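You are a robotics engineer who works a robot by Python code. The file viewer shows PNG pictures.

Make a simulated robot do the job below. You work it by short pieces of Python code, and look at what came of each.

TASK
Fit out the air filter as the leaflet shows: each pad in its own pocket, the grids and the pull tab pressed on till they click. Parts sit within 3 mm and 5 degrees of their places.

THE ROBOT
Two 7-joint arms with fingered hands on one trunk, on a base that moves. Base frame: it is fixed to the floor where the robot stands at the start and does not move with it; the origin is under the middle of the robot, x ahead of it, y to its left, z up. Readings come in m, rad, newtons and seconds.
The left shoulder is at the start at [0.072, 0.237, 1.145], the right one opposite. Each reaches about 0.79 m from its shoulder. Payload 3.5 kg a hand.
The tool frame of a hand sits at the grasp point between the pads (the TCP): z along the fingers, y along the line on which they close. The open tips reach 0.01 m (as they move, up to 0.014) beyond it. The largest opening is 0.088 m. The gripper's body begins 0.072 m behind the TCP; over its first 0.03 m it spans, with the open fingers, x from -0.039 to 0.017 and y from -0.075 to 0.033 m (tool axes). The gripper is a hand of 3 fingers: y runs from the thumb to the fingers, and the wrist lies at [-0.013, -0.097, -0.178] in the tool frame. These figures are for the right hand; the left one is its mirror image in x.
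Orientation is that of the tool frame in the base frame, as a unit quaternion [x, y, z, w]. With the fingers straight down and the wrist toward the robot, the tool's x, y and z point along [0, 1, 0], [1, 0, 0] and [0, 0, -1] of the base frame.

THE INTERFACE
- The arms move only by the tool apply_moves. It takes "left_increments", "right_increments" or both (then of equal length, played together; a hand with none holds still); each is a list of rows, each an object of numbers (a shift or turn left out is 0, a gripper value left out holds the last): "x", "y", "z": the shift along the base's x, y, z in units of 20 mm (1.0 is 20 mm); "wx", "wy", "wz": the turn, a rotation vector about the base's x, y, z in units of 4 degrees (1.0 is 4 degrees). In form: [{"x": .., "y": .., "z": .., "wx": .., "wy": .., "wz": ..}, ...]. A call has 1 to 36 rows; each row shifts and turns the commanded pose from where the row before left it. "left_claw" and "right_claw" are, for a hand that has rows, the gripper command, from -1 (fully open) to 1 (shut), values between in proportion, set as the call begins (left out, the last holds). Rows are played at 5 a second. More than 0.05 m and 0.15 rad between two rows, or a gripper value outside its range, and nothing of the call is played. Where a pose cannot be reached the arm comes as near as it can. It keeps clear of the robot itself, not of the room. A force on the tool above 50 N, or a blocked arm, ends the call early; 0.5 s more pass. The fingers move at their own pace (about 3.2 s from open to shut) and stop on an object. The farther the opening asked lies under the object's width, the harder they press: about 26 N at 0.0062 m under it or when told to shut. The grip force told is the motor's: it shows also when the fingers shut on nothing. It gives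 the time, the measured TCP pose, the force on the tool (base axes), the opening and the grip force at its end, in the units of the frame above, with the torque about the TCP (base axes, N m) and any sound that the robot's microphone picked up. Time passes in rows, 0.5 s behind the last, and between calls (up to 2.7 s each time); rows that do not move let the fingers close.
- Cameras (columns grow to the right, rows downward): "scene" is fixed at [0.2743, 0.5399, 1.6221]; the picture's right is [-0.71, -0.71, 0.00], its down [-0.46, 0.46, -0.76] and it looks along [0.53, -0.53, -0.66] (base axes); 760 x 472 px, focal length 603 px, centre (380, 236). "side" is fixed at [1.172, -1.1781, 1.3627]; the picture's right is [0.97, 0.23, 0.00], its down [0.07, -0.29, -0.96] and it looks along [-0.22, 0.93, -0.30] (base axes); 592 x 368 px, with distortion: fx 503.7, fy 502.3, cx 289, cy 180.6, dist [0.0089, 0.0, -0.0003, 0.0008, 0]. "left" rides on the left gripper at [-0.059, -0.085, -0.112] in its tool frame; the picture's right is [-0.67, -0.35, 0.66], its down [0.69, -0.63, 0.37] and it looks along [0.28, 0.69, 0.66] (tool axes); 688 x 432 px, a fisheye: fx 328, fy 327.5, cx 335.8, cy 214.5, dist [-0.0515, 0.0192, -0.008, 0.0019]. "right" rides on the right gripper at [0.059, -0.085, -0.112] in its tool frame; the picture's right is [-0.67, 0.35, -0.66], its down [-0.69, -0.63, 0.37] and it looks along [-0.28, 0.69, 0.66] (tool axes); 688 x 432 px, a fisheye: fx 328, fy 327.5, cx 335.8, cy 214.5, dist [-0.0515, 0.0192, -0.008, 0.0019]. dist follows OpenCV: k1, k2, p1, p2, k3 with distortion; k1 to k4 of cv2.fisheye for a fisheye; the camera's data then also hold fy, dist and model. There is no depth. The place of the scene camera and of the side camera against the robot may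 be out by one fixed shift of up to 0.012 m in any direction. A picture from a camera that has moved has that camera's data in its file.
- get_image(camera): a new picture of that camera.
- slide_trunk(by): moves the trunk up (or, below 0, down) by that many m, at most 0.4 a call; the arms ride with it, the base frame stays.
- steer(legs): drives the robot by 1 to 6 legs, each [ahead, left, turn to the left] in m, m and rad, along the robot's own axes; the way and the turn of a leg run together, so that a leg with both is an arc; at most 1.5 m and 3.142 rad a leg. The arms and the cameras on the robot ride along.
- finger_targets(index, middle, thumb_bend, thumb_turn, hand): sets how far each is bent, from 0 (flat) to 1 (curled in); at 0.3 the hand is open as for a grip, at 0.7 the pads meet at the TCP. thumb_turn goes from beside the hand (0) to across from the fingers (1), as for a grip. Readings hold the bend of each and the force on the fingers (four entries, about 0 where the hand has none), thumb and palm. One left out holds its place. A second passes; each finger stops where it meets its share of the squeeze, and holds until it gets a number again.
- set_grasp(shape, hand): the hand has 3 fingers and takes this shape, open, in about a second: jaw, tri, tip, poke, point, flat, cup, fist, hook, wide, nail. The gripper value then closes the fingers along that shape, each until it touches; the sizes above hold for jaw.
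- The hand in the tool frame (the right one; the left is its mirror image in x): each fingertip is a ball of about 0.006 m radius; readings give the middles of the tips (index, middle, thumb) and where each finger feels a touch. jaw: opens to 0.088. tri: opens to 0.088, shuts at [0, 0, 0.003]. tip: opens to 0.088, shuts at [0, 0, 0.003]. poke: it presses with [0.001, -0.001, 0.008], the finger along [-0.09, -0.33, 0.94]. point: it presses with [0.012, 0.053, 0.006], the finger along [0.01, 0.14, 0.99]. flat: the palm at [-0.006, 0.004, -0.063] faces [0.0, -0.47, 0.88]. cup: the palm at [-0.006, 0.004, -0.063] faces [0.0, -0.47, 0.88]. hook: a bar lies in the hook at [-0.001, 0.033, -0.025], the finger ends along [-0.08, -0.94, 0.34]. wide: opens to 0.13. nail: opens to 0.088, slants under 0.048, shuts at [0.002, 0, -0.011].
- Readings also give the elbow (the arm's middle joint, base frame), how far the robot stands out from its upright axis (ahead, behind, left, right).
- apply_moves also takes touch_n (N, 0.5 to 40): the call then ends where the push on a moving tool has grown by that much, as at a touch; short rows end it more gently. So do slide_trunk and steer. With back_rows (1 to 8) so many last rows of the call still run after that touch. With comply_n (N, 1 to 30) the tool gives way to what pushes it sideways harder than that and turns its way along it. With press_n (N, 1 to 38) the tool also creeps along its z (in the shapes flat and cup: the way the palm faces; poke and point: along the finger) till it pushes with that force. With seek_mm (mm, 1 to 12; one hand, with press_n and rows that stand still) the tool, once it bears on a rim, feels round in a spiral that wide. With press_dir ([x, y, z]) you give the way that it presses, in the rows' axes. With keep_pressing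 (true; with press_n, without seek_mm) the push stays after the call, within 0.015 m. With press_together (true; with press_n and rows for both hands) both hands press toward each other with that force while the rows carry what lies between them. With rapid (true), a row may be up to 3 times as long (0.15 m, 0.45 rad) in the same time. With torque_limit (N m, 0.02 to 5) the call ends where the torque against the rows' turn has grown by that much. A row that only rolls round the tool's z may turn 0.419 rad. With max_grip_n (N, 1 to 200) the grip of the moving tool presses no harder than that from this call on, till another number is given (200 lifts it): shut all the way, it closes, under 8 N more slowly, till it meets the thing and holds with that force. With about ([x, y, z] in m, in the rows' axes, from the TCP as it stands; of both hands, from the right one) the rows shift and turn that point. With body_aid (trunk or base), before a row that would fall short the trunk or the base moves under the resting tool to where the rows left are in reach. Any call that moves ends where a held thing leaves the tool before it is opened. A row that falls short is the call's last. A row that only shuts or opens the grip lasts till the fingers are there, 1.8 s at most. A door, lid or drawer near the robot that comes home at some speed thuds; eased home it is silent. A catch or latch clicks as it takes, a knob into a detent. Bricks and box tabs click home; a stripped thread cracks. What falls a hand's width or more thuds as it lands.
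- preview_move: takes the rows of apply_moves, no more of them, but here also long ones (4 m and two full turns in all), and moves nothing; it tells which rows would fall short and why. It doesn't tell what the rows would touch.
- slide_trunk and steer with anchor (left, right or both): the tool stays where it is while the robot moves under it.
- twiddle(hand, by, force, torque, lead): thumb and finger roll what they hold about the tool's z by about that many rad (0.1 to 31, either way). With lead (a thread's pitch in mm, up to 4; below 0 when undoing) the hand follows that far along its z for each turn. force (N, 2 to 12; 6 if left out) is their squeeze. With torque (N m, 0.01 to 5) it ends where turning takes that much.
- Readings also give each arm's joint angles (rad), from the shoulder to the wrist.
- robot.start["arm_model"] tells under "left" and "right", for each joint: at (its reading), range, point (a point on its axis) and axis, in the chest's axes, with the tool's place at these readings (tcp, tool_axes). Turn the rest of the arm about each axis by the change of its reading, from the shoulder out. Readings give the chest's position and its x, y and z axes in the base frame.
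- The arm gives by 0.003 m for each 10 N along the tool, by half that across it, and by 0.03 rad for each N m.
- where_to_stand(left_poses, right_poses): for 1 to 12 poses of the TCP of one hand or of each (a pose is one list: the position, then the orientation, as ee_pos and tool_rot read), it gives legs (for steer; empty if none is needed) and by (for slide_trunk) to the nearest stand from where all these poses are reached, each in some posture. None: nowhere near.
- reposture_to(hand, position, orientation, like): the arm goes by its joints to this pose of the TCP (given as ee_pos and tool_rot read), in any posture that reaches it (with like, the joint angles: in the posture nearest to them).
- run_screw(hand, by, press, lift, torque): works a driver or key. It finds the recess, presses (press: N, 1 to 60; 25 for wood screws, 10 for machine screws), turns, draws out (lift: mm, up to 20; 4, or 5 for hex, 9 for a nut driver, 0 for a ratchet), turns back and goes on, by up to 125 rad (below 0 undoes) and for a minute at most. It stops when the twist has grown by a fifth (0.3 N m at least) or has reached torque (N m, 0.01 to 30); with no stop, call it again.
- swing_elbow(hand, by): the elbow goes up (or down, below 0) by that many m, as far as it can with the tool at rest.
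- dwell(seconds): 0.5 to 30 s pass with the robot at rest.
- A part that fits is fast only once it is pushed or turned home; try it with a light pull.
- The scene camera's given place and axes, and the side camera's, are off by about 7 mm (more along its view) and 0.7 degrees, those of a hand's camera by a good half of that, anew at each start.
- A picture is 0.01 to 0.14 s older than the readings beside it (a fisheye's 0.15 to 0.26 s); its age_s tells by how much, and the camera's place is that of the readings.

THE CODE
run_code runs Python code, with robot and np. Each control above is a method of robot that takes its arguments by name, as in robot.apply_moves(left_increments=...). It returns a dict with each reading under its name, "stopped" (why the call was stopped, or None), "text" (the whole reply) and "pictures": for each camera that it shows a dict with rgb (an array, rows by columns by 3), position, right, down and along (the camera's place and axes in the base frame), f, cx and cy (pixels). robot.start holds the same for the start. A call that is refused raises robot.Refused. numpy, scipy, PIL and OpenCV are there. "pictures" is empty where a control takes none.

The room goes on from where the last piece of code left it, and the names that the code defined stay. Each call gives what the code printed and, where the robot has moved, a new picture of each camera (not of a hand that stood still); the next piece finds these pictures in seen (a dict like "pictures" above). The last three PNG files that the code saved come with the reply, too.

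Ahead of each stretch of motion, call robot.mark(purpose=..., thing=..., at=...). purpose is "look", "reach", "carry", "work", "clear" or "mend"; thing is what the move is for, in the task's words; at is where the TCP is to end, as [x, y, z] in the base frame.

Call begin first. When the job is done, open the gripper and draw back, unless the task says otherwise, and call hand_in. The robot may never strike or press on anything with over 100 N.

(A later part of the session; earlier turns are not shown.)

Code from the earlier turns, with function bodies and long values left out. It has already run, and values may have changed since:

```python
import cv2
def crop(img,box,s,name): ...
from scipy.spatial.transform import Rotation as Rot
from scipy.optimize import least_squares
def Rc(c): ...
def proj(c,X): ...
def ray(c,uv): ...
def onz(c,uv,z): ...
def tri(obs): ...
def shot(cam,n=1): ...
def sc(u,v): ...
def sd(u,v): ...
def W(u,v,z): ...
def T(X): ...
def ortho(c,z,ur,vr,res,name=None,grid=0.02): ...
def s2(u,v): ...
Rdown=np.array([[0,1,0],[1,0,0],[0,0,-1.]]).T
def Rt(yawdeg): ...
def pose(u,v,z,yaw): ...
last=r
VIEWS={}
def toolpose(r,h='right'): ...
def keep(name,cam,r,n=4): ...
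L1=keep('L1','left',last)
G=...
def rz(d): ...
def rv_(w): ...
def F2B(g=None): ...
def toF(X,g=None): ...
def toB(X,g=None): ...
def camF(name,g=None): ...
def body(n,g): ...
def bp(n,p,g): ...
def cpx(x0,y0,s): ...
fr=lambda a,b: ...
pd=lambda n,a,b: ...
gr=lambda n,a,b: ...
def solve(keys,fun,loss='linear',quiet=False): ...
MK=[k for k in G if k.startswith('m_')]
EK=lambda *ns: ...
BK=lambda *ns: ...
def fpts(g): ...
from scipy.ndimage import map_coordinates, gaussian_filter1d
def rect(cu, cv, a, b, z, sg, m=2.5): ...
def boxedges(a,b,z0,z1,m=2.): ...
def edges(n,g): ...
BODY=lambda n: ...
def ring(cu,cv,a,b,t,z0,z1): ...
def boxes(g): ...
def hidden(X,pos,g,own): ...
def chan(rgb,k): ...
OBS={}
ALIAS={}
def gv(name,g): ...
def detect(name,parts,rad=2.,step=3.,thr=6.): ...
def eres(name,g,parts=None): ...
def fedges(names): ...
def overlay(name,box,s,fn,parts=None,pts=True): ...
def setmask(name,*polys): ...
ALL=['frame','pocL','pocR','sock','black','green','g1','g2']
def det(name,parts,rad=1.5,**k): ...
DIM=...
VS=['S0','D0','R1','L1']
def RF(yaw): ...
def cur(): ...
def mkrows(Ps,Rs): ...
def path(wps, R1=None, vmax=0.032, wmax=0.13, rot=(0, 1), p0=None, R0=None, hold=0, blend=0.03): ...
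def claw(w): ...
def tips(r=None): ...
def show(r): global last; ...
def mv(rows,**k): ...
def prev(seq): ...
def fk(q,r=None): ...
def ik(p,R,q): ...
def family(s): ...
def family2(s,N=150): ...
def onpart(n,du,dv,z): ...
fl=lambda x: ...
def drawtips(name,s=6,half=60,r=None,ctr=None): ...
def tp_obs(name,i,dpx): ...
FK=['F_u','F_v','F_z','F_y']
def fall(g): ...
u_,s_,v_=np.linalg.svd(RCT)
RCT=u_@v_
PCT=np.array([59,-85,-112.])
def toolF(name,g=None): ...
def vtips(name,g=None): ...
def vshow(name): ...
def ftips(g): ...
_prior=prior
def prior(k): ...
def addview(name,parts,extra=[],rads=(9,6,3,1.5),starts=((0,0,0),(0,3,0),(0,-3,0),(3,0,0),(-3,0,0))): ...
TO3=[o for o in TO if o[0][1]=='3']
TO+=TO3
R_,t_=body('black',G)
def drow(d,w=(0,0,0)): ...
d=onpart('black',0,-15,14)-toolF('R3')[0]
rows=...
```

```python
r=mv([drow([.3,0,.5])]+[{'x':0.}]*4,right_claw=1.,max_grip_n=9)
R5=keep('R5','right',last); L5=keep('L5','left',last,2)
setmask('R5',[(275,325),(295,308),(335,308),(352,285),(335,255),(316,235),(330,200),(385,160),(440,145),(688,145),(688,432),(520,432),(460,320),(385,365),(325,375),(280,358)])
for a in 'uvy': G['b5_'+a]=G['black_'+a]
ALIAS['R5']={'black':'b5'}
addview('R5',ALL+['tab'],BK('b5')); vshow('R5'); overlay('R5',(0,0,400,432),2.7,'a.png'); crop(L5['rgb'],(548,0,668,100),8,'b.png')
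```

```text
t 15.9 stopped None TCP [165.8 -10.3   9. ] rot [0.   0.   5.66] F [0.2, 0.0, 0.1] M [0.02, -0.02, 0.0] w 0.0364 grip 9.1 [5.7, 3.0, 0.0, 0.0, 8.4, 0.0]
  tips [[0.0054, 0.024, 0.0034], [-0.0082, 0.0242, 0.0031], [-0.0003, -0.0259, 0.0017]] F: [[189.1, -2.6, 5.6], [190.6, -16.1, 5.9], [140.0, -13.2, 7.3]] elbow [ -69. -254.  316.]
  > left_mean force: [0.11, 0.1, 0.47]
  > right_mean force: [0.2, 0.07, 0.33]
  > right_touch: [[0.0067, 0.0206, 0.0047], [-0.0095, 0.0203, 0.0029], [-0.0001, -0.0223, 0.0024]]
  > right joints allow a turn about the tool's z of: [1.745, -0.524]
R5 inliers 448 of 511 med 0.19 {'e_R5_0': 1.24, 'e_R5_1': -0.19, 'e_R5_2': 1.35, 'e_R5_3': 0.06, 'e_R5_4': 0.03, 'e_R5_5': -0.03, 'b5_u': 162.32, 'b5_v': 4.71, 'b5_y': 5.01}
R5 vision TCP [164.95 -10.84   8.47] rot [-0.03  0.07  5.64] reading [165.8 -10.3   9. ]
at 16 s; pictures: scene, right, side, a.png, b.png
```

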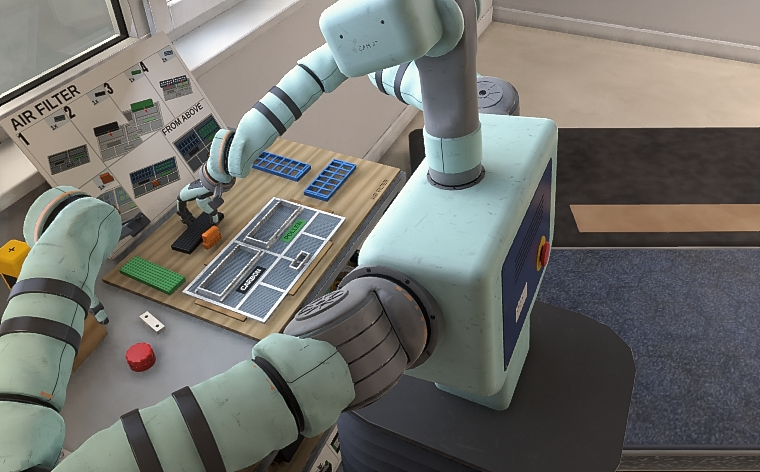

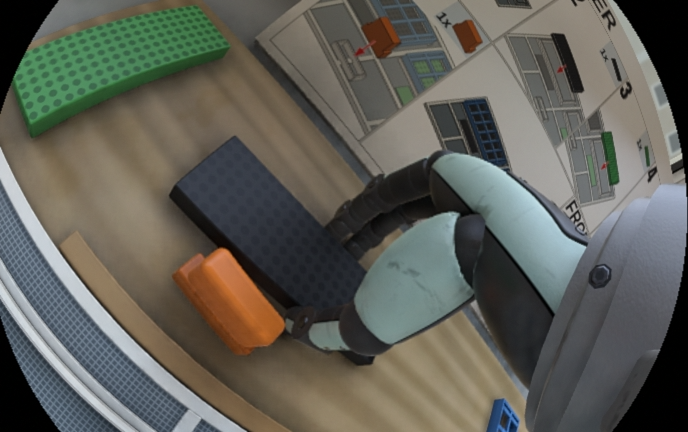

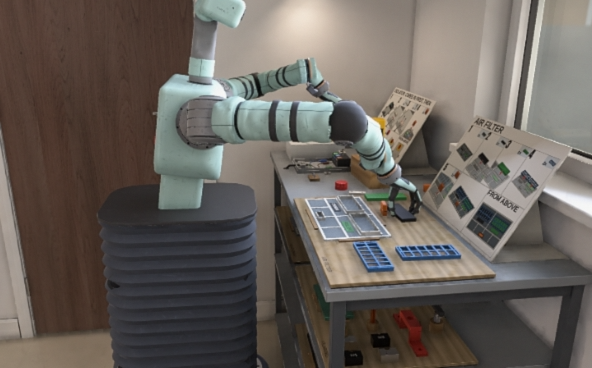

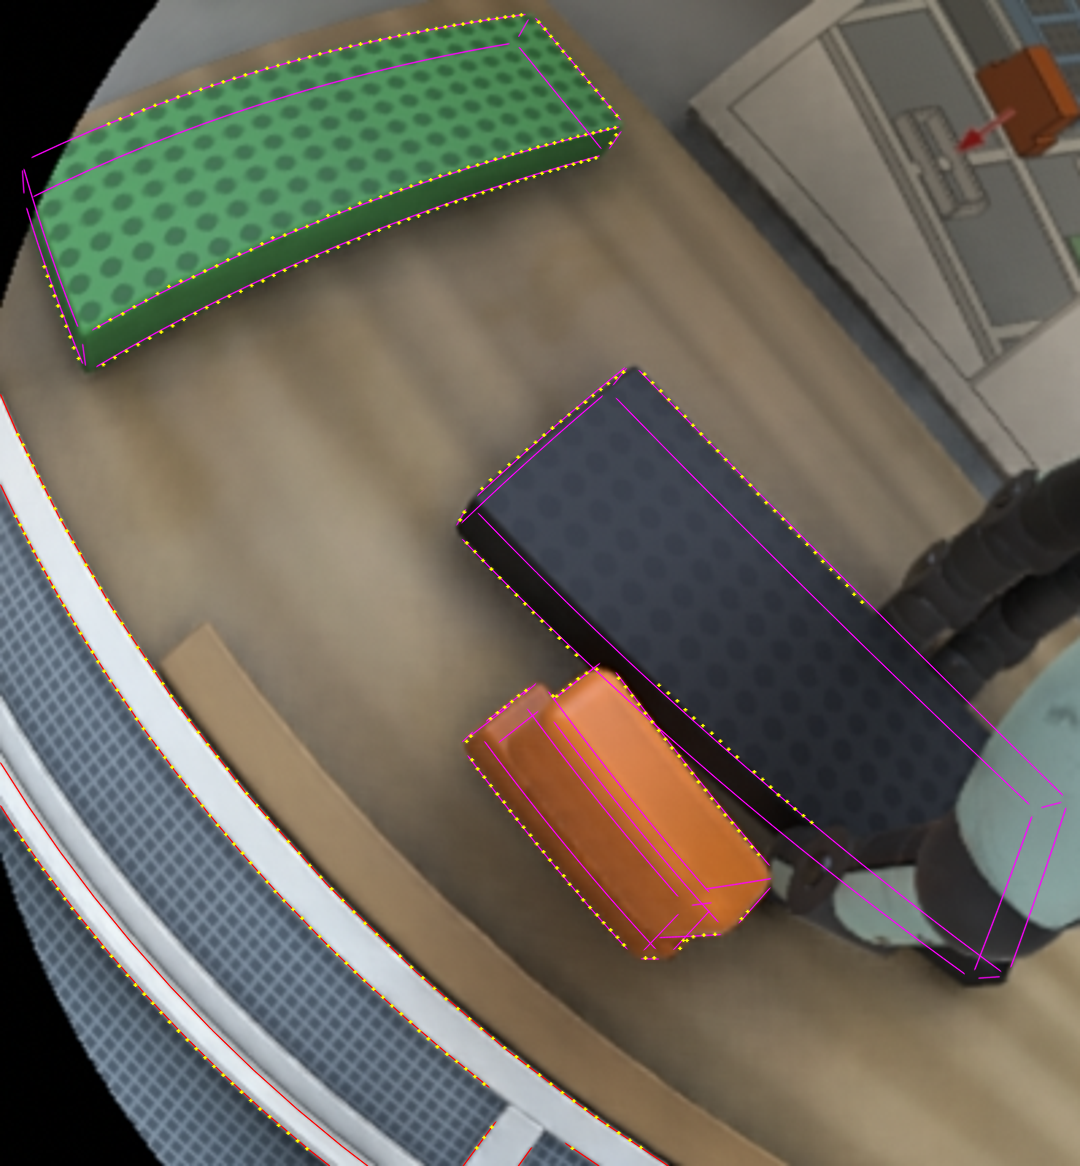

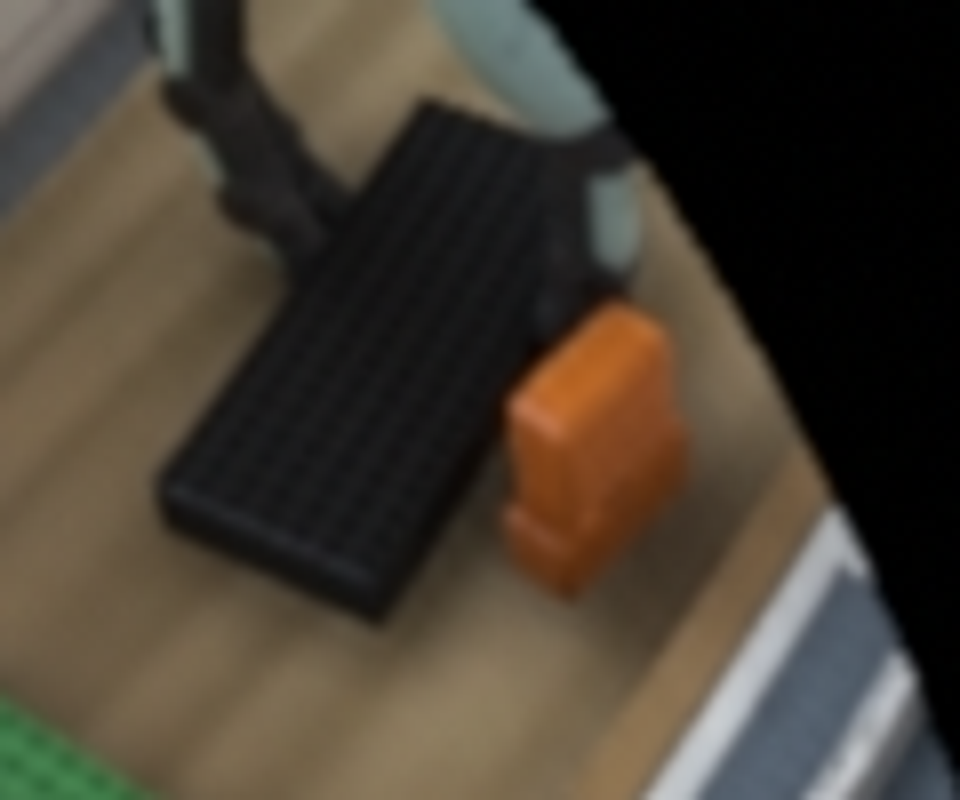

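```python
VS+=['R4']
DIM2=DIM+['b_scene','b_side','b_left']
s=solve(DIM2+BK('black','green','g1','g2','tab')+FK+MK+EK('R1','L1','R2','R3','R4'),fall,quiet=True); print({k:round(G[k],2) for k in DIM+FK+MK[:6]})
addview('R5',ALL+['tab'],BK('b5'),starts=((0,0,0),),rads=(4,2,1.5)); vshow('R5')
def inhand(name,al):
    p,R=toolF(name); Rb,t=body(al,G); return R.T@Rb,R.T@(t-p)
def toolfor(H,pos,yaw=0):
    R=rz(yaw)@H[0].T; return np.array(pos,float)-R@H[1],R
def vpath(name,wps,R1,**k):
    p,R=toolF(name); Rb=F2B()[0]; return path(wps,Rb@R1,p0=toB(p),R0=Rb@R,**k)
HB=inhand('R5','b5'); print(HB)
p1,Rg=toolfor(HB,[G['pu'],G['pv'],G['hp']+5]); p0=toolF('R5')[0]; print(p1)
rows=vpath('R5',[[p0[0],p0[1],64],[p1[0],p1[1],56],p1],Rg,rot=(.2,.85),vmax=.022,blend=.022,hold=1); print(len(rows))
pv_=robot.preview_move(right_increments=rows)['text']; print(pv_)
if 'short' not in pv_:
    robot.mark(purpose='carry',thing='black carbon pad to the CARBON pocket',at=fl(toB(p1-[0,0,6])))
    r=mv(rows)
    R6=keep('R6','right',last); L6=keep('L6','left',last,2); S6=keep('S6','scene',last,2); D6=keep('D6','side',last,2)
    crop(R6['rgb'],(100,60,420,432),3,'a.png')
```

```text
{'hf': 4.51, 'Lu': 85.31, 'bw': 5.94, 'ru': -25.16, 'rw': 6.05, 'rv': 74.98, 'pu': 35.09, 'pv': 74.1, 'pa': 25.24, 'pb': 64.21, 'pt': 3.25, 'hp': 14.19, 'su': -66.38, 'sa': 9.69, 'sb': 23.59, 'st': 3.43, 'hs': 11.09, 'da': 20.81, 'db': 59.97, 'dh': 9.91, 'ga': 28.86, 'gb': 68.03, 'gh': 8.98, 'ta': 5.13, 'tb': 16.69, 'th': 30.65, 'fa': 6.06, 'fb': 19.85, 'F_u': 1.75, 'F_v': 2.66, 'F_z': 853.84, 'F_y': 0.3, 'm_right0': 0.51, 'm_right1': -1.13, 'm_right2': 0.13, 'm_right3': 0.56, 'm_right4': 0.29, 'm_right5': -0.17}
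R5 inliers 476 of 518 med 0.09 {'e_R5_0': 1.47, 'e_R5_1': -0.04, 'e_R5_2': 1.35, 'e_R5_3': 0.06, 'e_R5_4': 0.0, 'e_R5_5': -0.03, 'b5_u': 162.32, 'b5_v': 4.68, 'b5_y': 4.74}
R5 vision TCP [165.04 -10.79   8.96] rot [-0.03  0.05  5.64] reading [165.6 -10.5   9.5]
(array([[-0.0157,  0.9999, -0.0005],
       [ 0.9999,  0.0157, -0.0009],
       [-0.0009, -0.0005, -1.    ]]), array([15.6603, -1.1763,  8.9557]))
[36.523  58.4609 28.1513]
13
every row is in reach
right fingertips at the last pose, as now bent (base frame): [[1.05, 0.185, 0.877], [1.055, 0.172, 0.878], [1.005, 0.162, 0.879]]
t 18.9 stopped None TCP [37.  60.4 28.8] rot [ 0.16 -0.03  1.28] F [0.1, 0.1, -0.1] M [-0.04, 0.01, 0.0] w 0.0363 grip 8.5 [5.4, 3.0, 0.0, 0.1, 8.5, 0.0]
  tips [[0.0054, 0.024, 0.0034], [-0.0082, 0.0242, 0.0031], [-0.0003, -0.0259, 0.0017]] F: [[60.8, 66.3, 25.4], [61.4, 52.7, 25.6], [11.1, 59.5, 27.0]] elbow [ -56. -212.  340.]
  > right_touch: [[0.0052, 0.0198, 0.0039], [-0.009, 0.0201, 0.0036], [0.0003, -0.022, 0.0019]]
  > right joints allow a turn about the tool's z of: [0.524, -1.047]
at 19 s; pictures: scene, right, side, a.png
```

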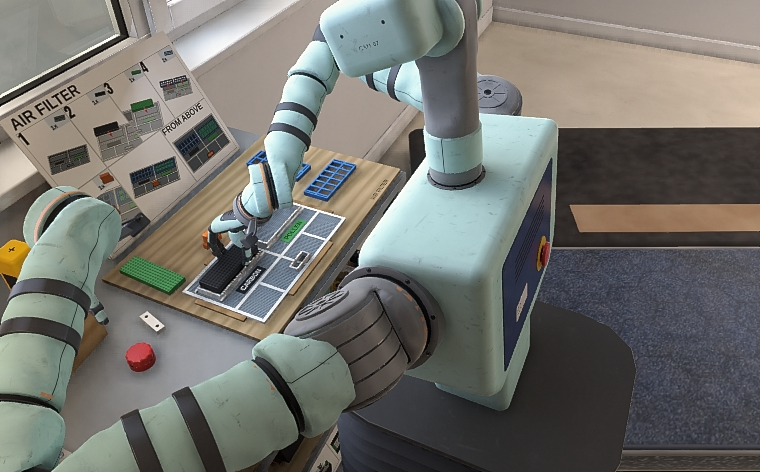

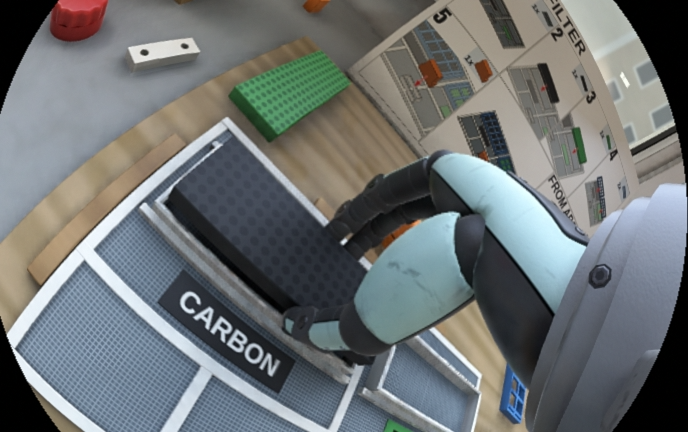

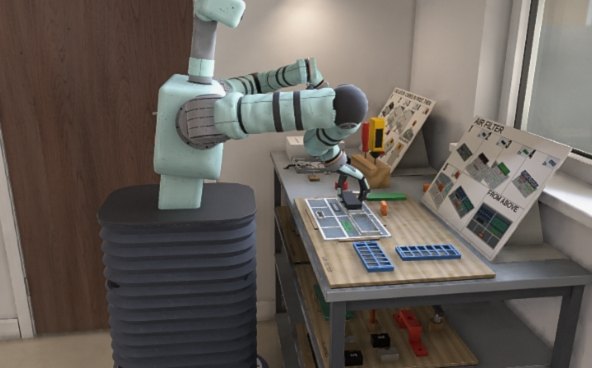

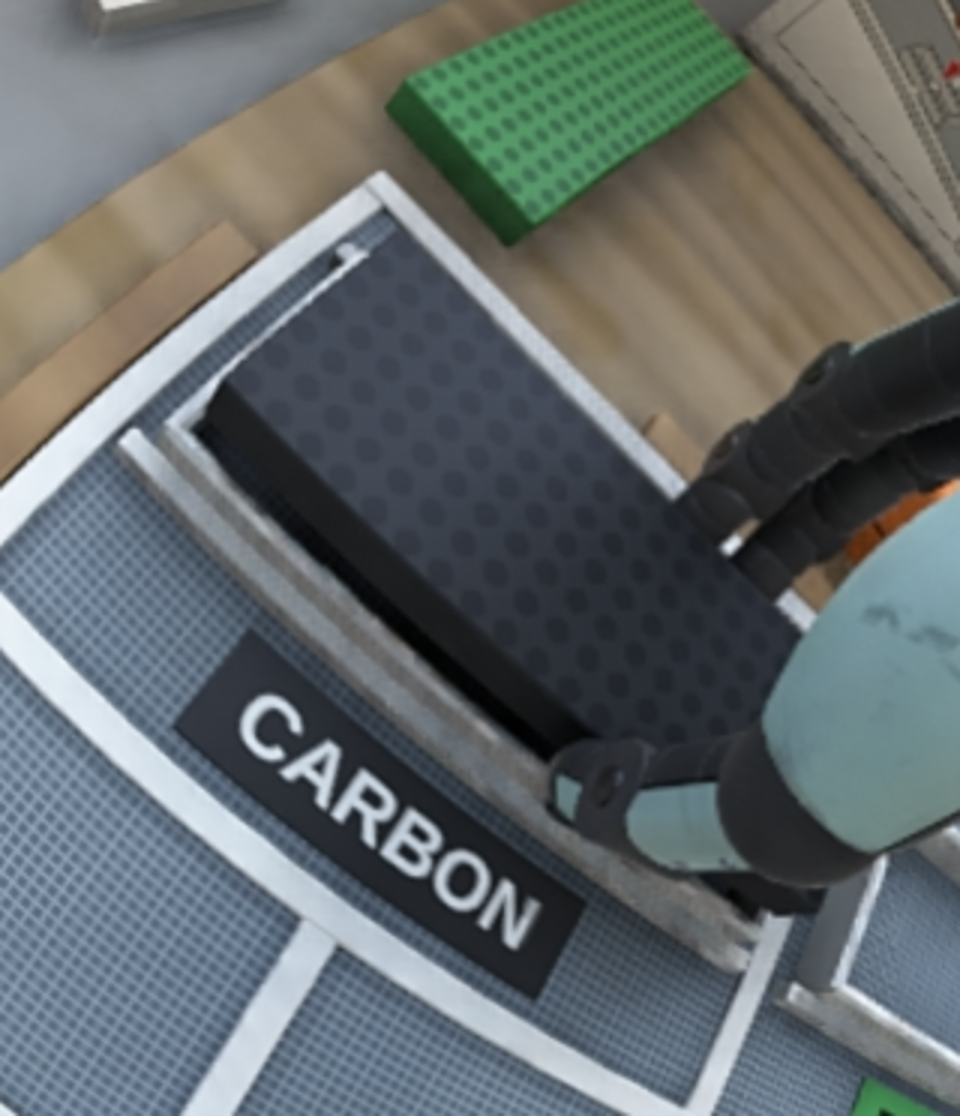

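```python
def setbody(al,R,t):
    y=np.degrees(np.arctan2(-R[0,1],R[1,1])); w=Rot.from_matrix(rz(y).T@R).as_rotvec(degrees=True)
    G.update({al+'_u':float(t[0]),al+'_v':float(t[1]),al+'_z':float(t[2]),al+'_y':float(y+w[2]),al+'_rx':float(w[0]),al+'_ry':float(w[1])})
def pbody(al): print(al,{k:round(G.get(al+'_'+k,0),2) for k in('u','v','z','y','rx','ry')})
def held(name,H,al):
    p,R=toolF(name); setbody(al,R@H[0],p+R@H[1])
def slip(n0,n1,H,X,sig=(.8,4)):
    # pose change of the held part between two views, from its top texture
    def px(name,Rh,th):
        p,R=toolF(name); return proj(camF(name),(X@Rh.T+th)@R.T+p)
    q0=px(n0,*H); ok=VIEWS[n0]['mask'][np.clip(q0[:,1].astype(int),0,431),q0[:,0].astype(int)]==0; X=X[ok]; q0=q0[ok]; x=np.zeros(6)
    for s0 in (2.5,1.5,sig[0]):
        I=[]
        for n in(n0,n1):
            f=np.log(VIEWS[n]['rgb'].mean(2)+5); I.append(cv2.GaussianBlur(f,(0,0),s0)-cv2.GaussianBlur(f,(0,0),sig[1]))
        a=map_coordinates(I[0],q0.T[::-1],order=1)
        f=lambda x:(map_coordinates(I[1],px(n1,H[0]@rv_(x[3:]),H[1]+H[0]@x[:3]).T[::-1],order=1)-a)/a.std()
        x=least_squares(lambda y:f(y-10),x+10,loss='soft_l1',diff_step=1e-3).x-10
    print('slip',x.round(2),'rms',f(x).std().round(2),len(X)); return H[0]@rv_(x[3:]),H[1]+H[0]@x[:3]
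PADX=np.array([[a,b,G['dh']] for a in np.arange(-15,15.1,.75) for b in np.arange(-54,54.1,.75)])
VIEWS['R6']['mask']=VIEWS['R5']['mask']; ALIAS['R6']={'black':'b6'}; held('R6',HB,'b6')
addview('R6',['frame','pocR','green','g2']); vshow('R6')
HB2=slip('R5','R6',HB,PADX); held('R6',HB2,'b6'); pbody('b6')
def fixL(n):
    VIEWS[n].update({k:L1[k] for k in('position','right','down','along')}); VIEWS[n].pop('_R',None); G.update({f'e_{n}_{i}':G[f'e_L1_{i}'] for i in range(6)})
fixL('L6')
for n in('L6','S6','D6'): ALIAS[n]=ALIAS['R6']
overlay('R6',(0,30,520,432),2.5,'a.png',['frame','pocL','pocR','green','black']); overlay('S6',(180,225,280,315),10,'b.png',['black']); overlay('L6',(588,60,688,220),6,'c.png',['black','frame'])
```

```text
R6 inliers 585 of 600 med 0.18 {'e_R6_0': -0.17, 'e_R6_1': -1.34, 'e_R6_2': 0.59, 'e_R6_3': -0.02, 'e_R6_4': 0.01, 'e_R6_5': -0.04}
R6 vision TCP [36.33 58.93 29.31] rot [0.33 0.07 1.24] reading [37.  60.4 28.8]
slip [-0.07 -0.07 -0.25 -0.81 -0.06  0.17] rms 0.31 4273
b6 {'u': 34.73, 'v': 74.54, 'z': 20.19, 'y': 0.51, 'rx': -0.45, 'ry': -0.03}
at 19 s; pictures: a.png, b.png, c.png
```

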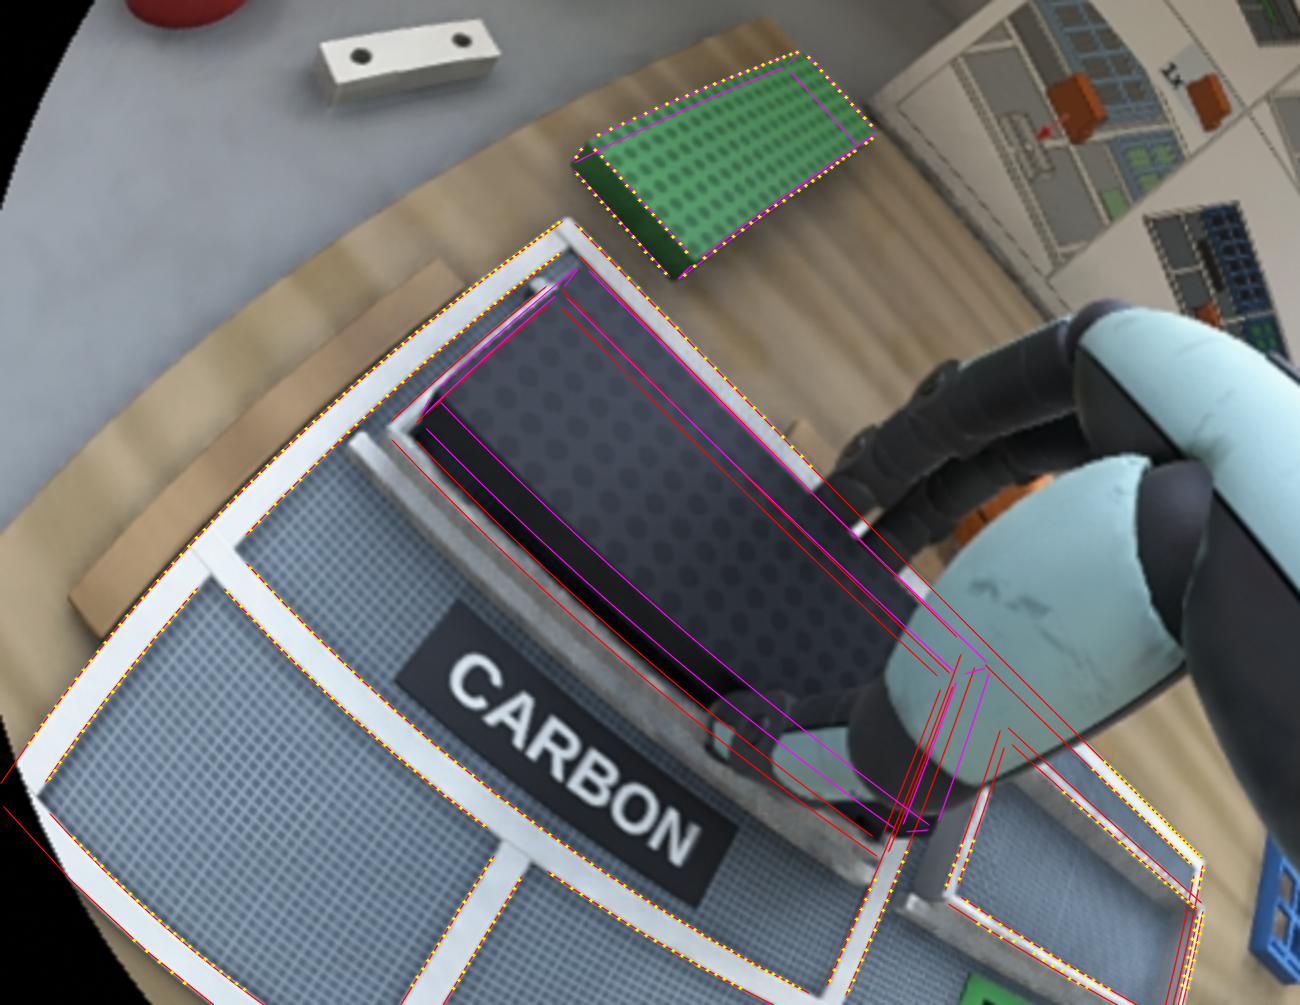

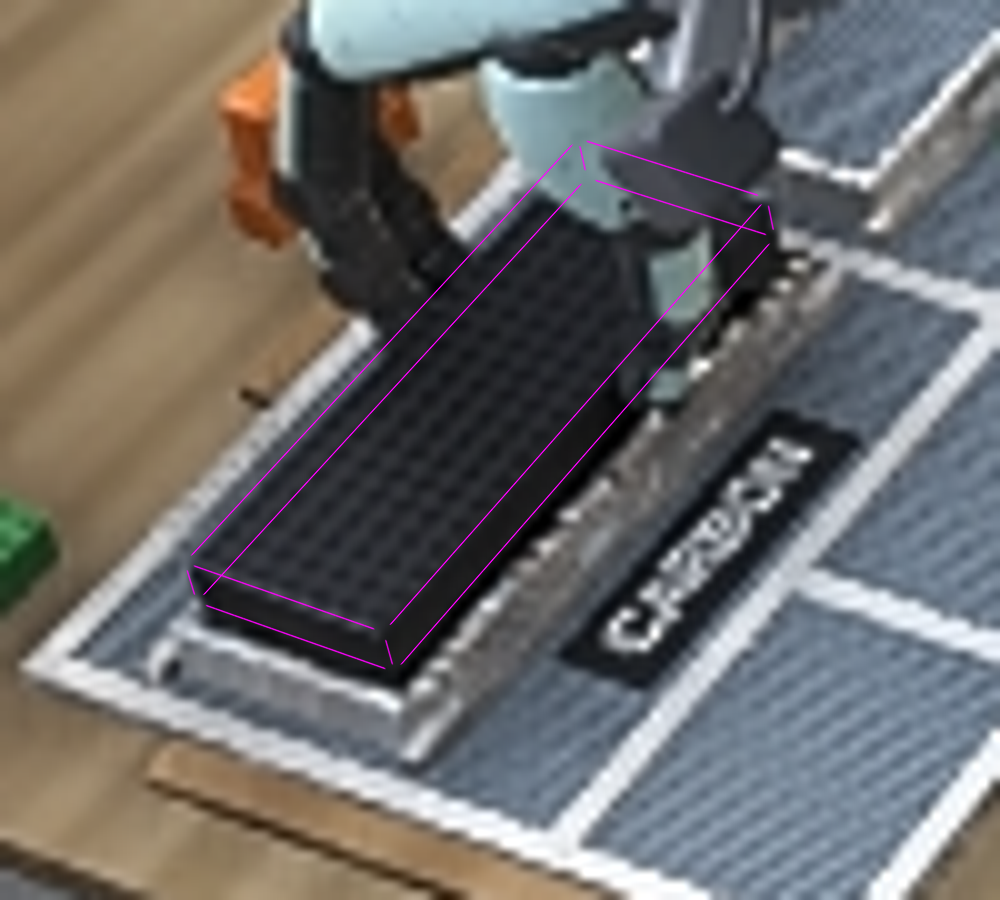

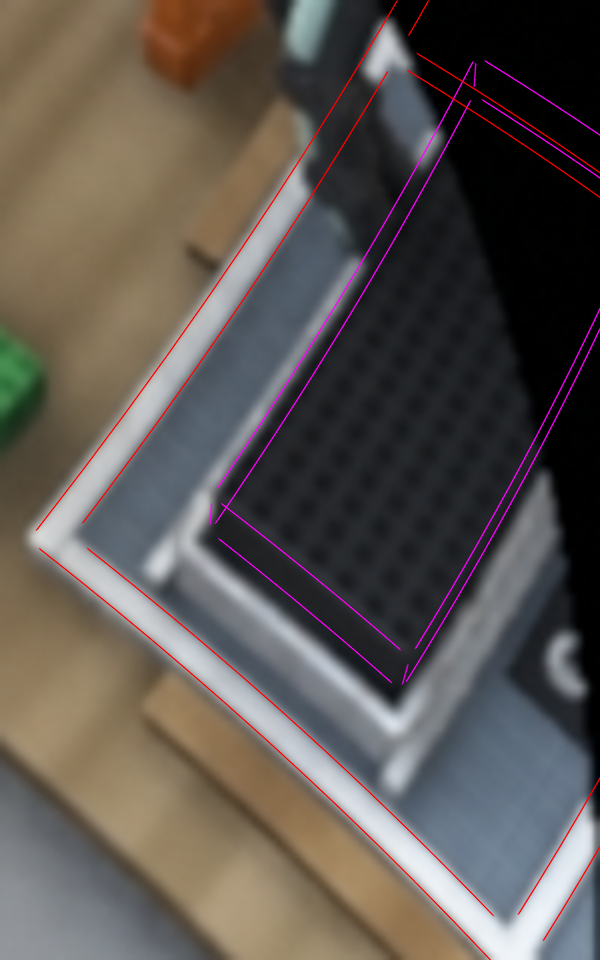

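```python
def corr(name,H,pos,yaw=0):
    p,R=toolF(name); p1,R1_=toolfor(H,pos,yaw); return p1-p,Rot.from_matrix(R1_@R.T).as_rotvec(degrees=True)
d,w=corr('R6',HB2,[G['pu'],G['pv'],G['hp']+1.5]); print(d,w)
rows=[drow([d[0]*.7,d[1]*.7,d[2]*.35],w*.7),drow([d[0]*.3,d[1]*.3,d[2]*.4],w*.3),drow([0,0,d[2]*.25])]+[drow([0,0,-.8])]*7
r=mv(rows,touch_n=2.5)
R7=keep('R7','right',last); VIEWS['R7']['mask']=VIEWS['R5']['mask']; ALIAS['R7']={'black':'b7'}; held('R7',HB2,'b7')
addview('R7',['frame','pocR','green','g2']); vshow('R7'); HB3=slip('R5','R7',HB,PADX); held('R7',HB3,'b7'); pbody('b7')
crop(R7['rgb'],(100,60,420,432),3,'a.png')
```

```text
[ 0.2293 -0.5257 -4.6274] [ 0.452   0.0365 -0.5082]
t 20.6 stopped stopped in row 6 (right hand): the force on the tool changed by as much as was asked; the commanded pose now lies on the row's line, as far along as the tool got TCP [39.1 59.1 24.8] rot [ 0.16 -0.03  0.86] F [-0.2, 0.1, 1.7] M [-0.01, -0.06, 0.0] w 0.0364 grip 8.7 [5.5, 3.9, 0.0, 0.0, 8.6, 0.0]
  tips [[0.0054, 0.024, 0.0034], [-0.0082, 0.0242, 0.0031], [-0.0003, -0.0259, 0.0017]] F: [[63.0, 64.9, 21.4], [63.4, 51.3, 21.6], [13.2, 58.5, 23.0]] elbow [ -57. -211.  335.]
  > right_touch: [[0.0049, 0.0198, 0.0041], [-0.0089, 0.0201, 0.0058], [0.0005, -0.022, 0.0013]]
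  > right joints allow a turn about the tool's z of: [0.524, -1.047]
  > stopped in row 6 (right hand): the force on the tool changed by as much as was asked; the commanded pose now lies on the row's line, as far along as the tool got
R7 inliers 598 of 619 med 0.17 {'e_R7_0': 1.77, 'e_R7_1': 0.71, 'e_R7_2': 0.1, 'e_R7_3': 0.0, 'e_R7_4': 0.03, 'e_R7_5': -0.01}
R7 vision TCP [37.49 58.7  24.13] rot [0.24 0.13 0.79] reading [39.1 59.1 24.8]
slip [-0.27 -0.09 -0.26 -0.96 -0.09  0.28] rms 0.31 4273
b7 {'u': 35.81, 'v': 74.29, 'z': 14.99, 'y': 0.17, 'rx': -0.7, 'ry': -0.0}
at 21 s; pictures: scene, right, side, a.png
```

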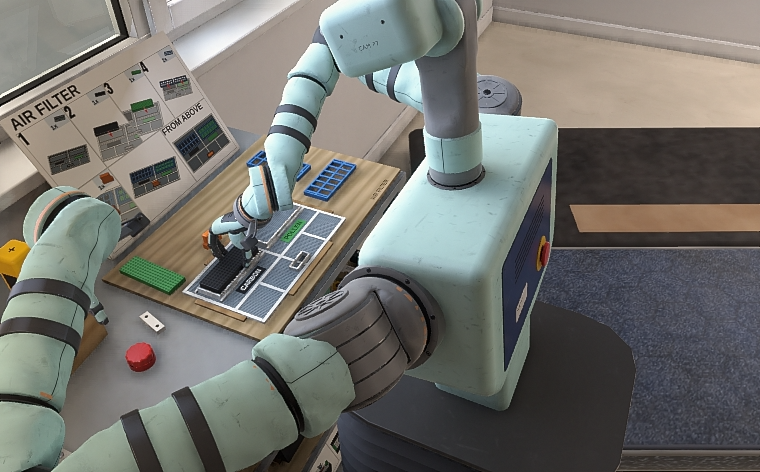

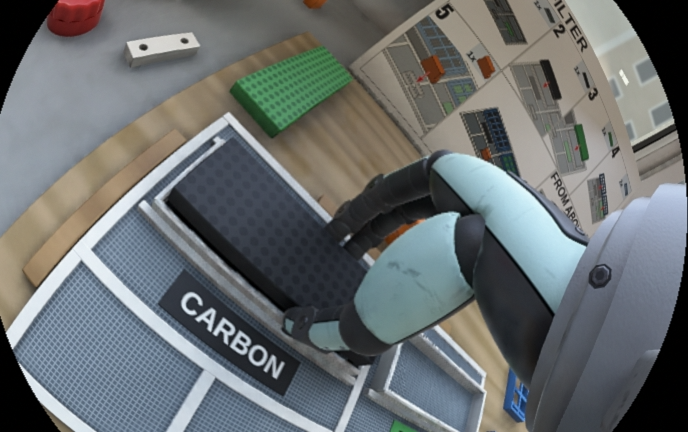

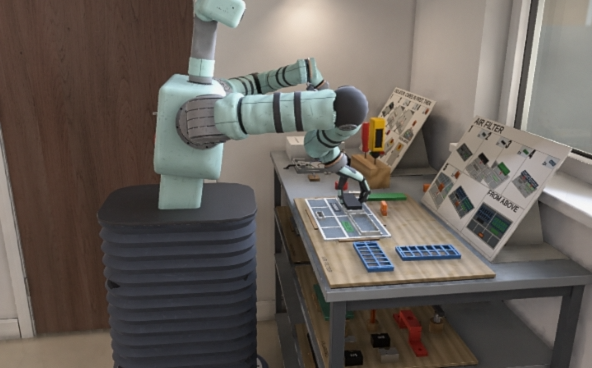

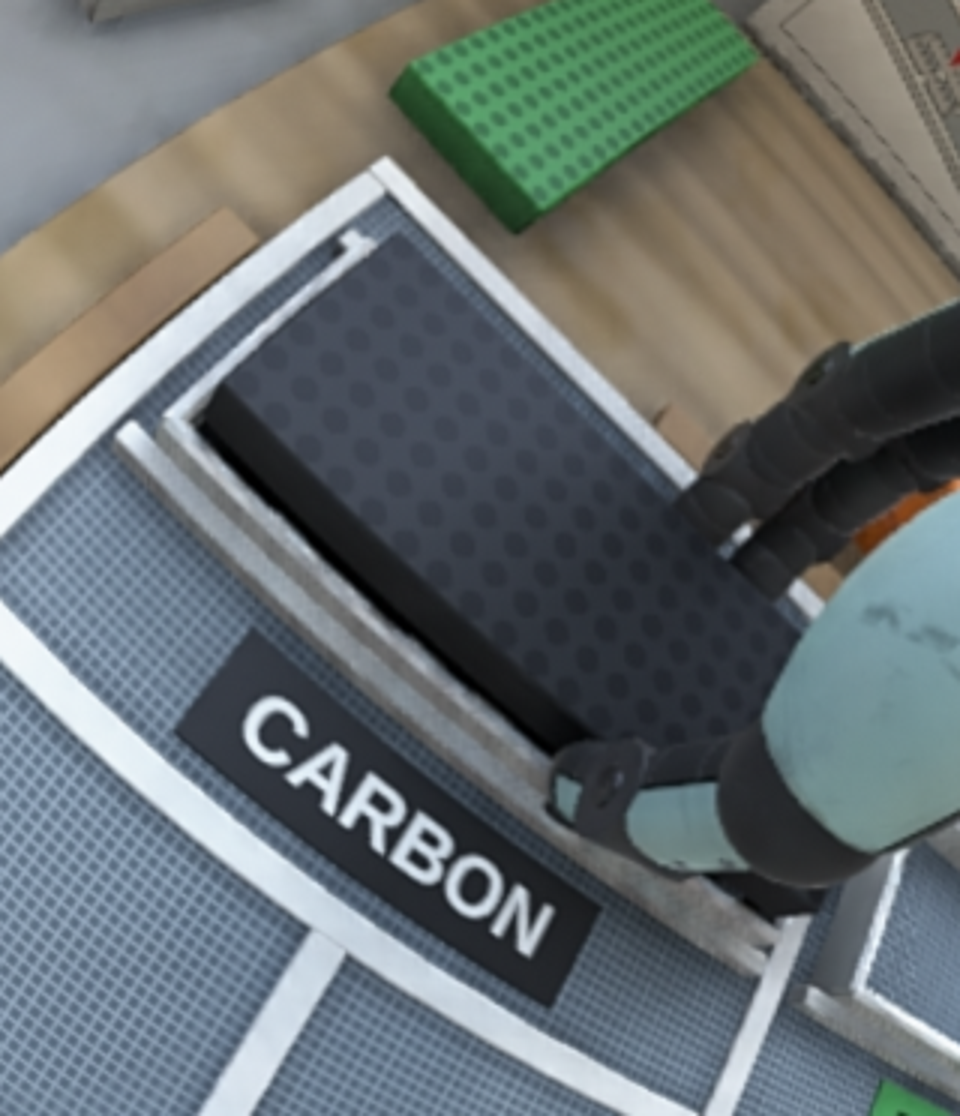

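```python
robot.mark(purpose='clear',thing='black carbon pad',at=fl(last['right_ee_pos']))
r=mv([drow([-.1,0,.6]),drow([0,0,.3]),drow([0,0,.6]),drow([0,0,2]),drow([0,0,3])],right_claw=claw(56))
R8=keep('R8','right',last); VIEWS['R8']['mask']=VIEWS['R3']['mask']; S8=keep('S8','scene',last,2)
crop(R8['rgb'],(100,60,420,432),3,'a.png'); crop(S8['rgb'],(180,225,280,315),10,'b.png')
```

```text
t 22.7 stopped None TCP [37.9 58.2 29.5] rot [ 0.16 -0.03  0.86] F [-0.1, 0.4, 0.1] M [0.01, 0.0, 0.03] w 0.057 grip 0.0 [0.0, 0.0, 0.0, 0.1, 0.0, 0.0]
  tips [[0.0049, 0.0342, 0.0043], [-0.0084, 0.0343, 0.0033], [-0.0001, -0.0346, 0.0026]] F: [[72.0, 63.6, 25.2], [72.3, 50.3, 26.2], [3.3, 57.6, 26.8]] elbow [ -56. -211.  341.]
  > right joints allow a turn about the tool's z of: [0.524, -1.047]
at 23 s; pictures: scene, right, side, a.png, b.png
```

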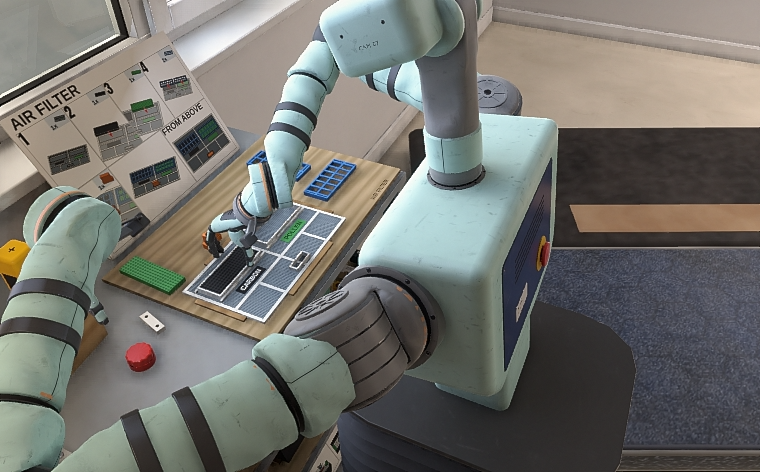

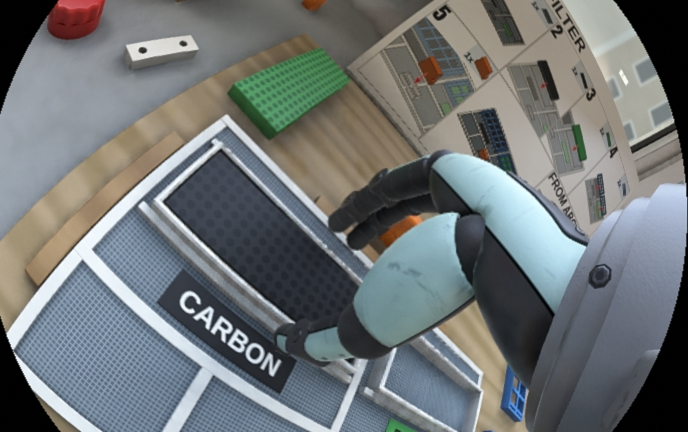

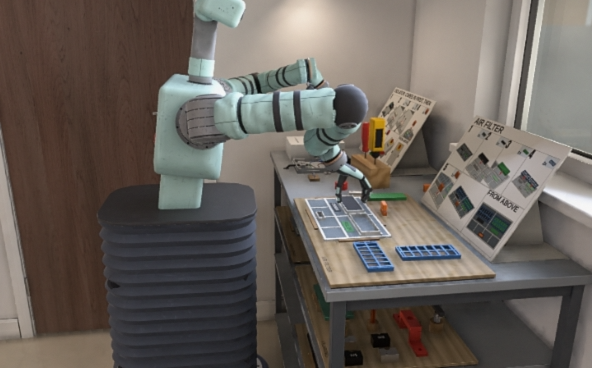

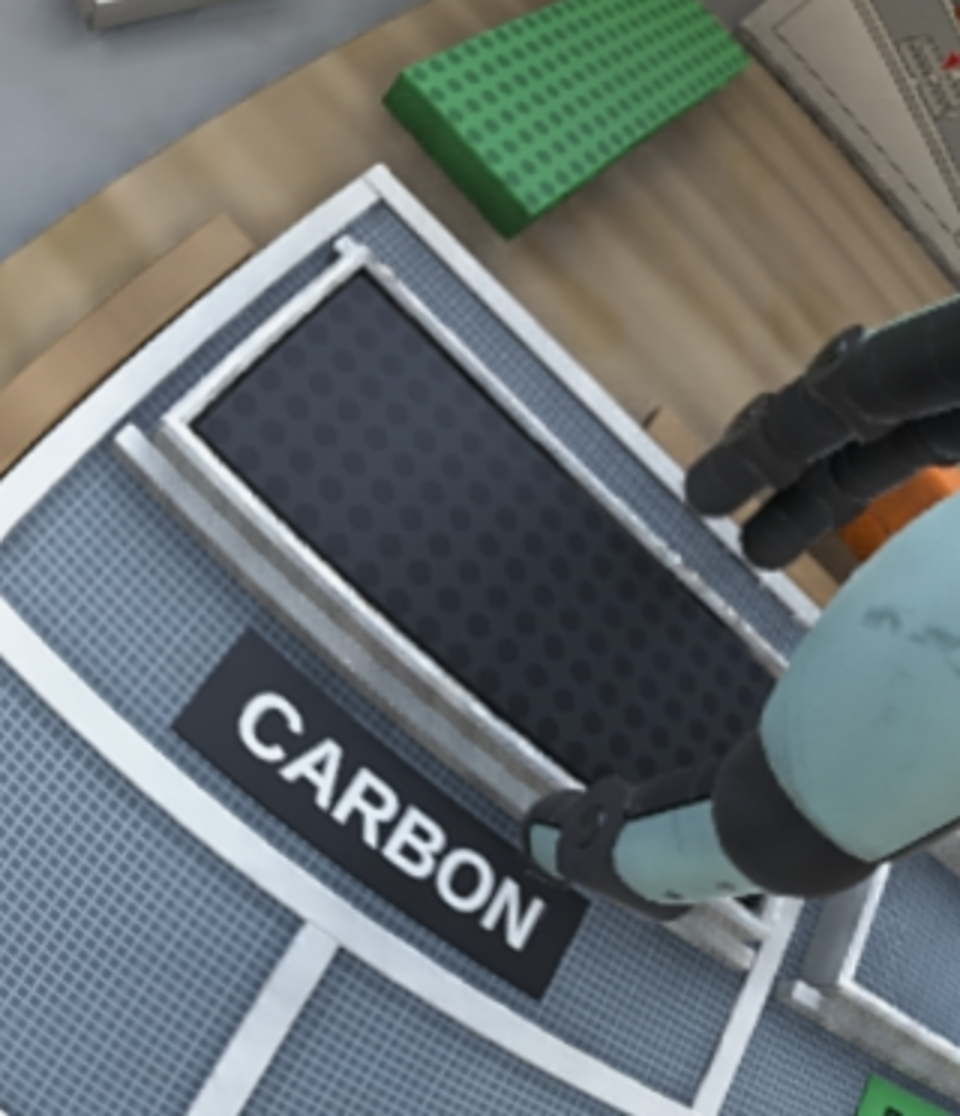

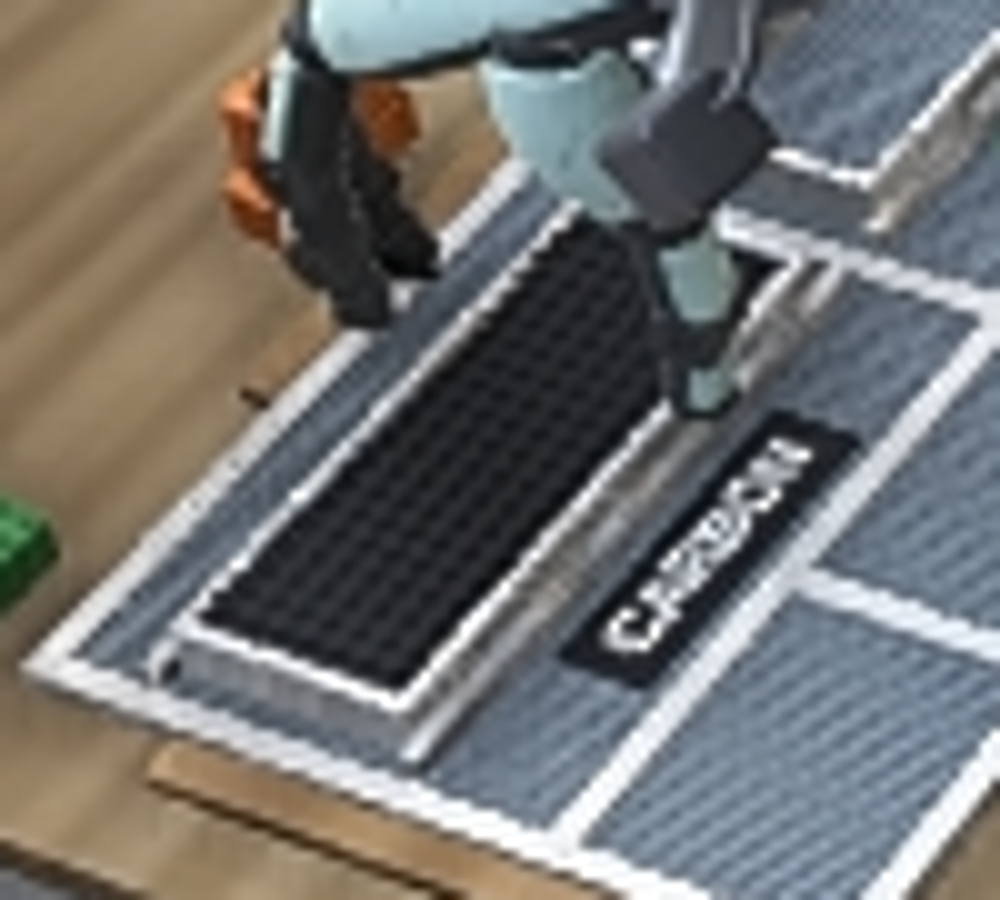

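```python
G.update(bk_u=G['pu'],bk_v=G['pv'],bk_y=0.,bk_z=3.); NOW={'black':'bk'}; ALIAS['R8']=dict(NOW)
addview('R8',['frame','pocL','pocR','green','g2']); vshow('R8')
tg=onpart('green',.8,1,24); p0=toolF('R8')[0]
rows=vpath('R8',[[p0[0]+8,p0[1]+6,58],[tg[0],tg[1],56],tg],rz(G['green_y']+.5)@Rdown,rot=(.05,.85),vmax=.026,wmax=.14,blend=.028,hold=1); print(len(rows))
pv_=robot.preview_move(right_increments=rows)['text']; print(pv_)
if 'short' not in pv_:
    robot.mark(purpose='reach',thing='green pollen pad',at=fl(toB(tg-[0,0,15])))
    r=mv(rows); print(r['right_joint angles'],r['chest position'])
    R9=keep('R9','right',last); VIEWS['R9']['mask']=VIEWS['R3']['mask']; ALIAS['R9']=dict(NOW)
    addview('R9',['frame','pocL','green']); vshow('R9'); R_,t_=body('green',G); print((vtips('R9')-t_)@R_)
    overlay('R9',(0,0,520,432),2.5,'a.png')
```

```text
R8 inliers 657 of 679 med 0.18 {'e_R8_0': 0.26, 'e_R8_1': -1.04, 'e_R8_2': -1.12, 'e_R8_3': 0.09, 'e_R8_4': 0.06, 'e_R8_5': -0.11}
R8 vision TCP [36.56 58.28 27.47] rot [0.26 0.14 0.79] reading [37.9 58.2 29.5]
17
every row is in reach
right fingertips at the last pose, as now bent (base frame): [[1.101, 0.322, 0.876], [1.114, 0.326, 0.877], [1.127, 0.258, 0.877]]
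t 26.8 stopped None TCP [161.7 138.7  27. ] rot [ 0.21 -0.15 87.05] F [1.0, -0.2, -0.1] M [0.02, -0.02, -0.01] w 0.057 grip 0.1 [0.0, 0.0, 0.0, 0.0, 0.0, 0.0]
  tips [[0.0049, 0.0342, 0.0043], [-0.0084, 0.0343, 0.0033], [-0.0001, -0.0346, 0.0026]] F: [[158.6, 173.1, 22.8], [171.9, 172.6, 23.7], [160.0, 104.2, 24.3]] elbow [ -51. -147.  251.]
  > right joints allow a turn about the tool's z of: [0.524, -0.349]
[1.524, 0.424, -1.312, 0.942, 2.285, -1.131, -0.583] [0.602, 0.0538, 1.1425]
R9 inliers 314 of 369 med 0.26 {'e_R9_0': -0.55, 'e_R9_1': 1.89, 'e_R9_2': 1.5, 'e_R9_3': -0.07, 'e_R9_4': -0.12, 'e_R9_5': 0.09}
R9 vision TCP [160.7  140.6   27.62] rot [ 0.23 -0.13 87.15] reading [161.7 138.7  27. ]
[[ 36.1295   6.07    23.4238]
 [ 36.3143  -7.2329  24.3718]
 [-32.64     0.6133  24.9437]]
at 27 s; pictures: scene, right, side, a.png
```

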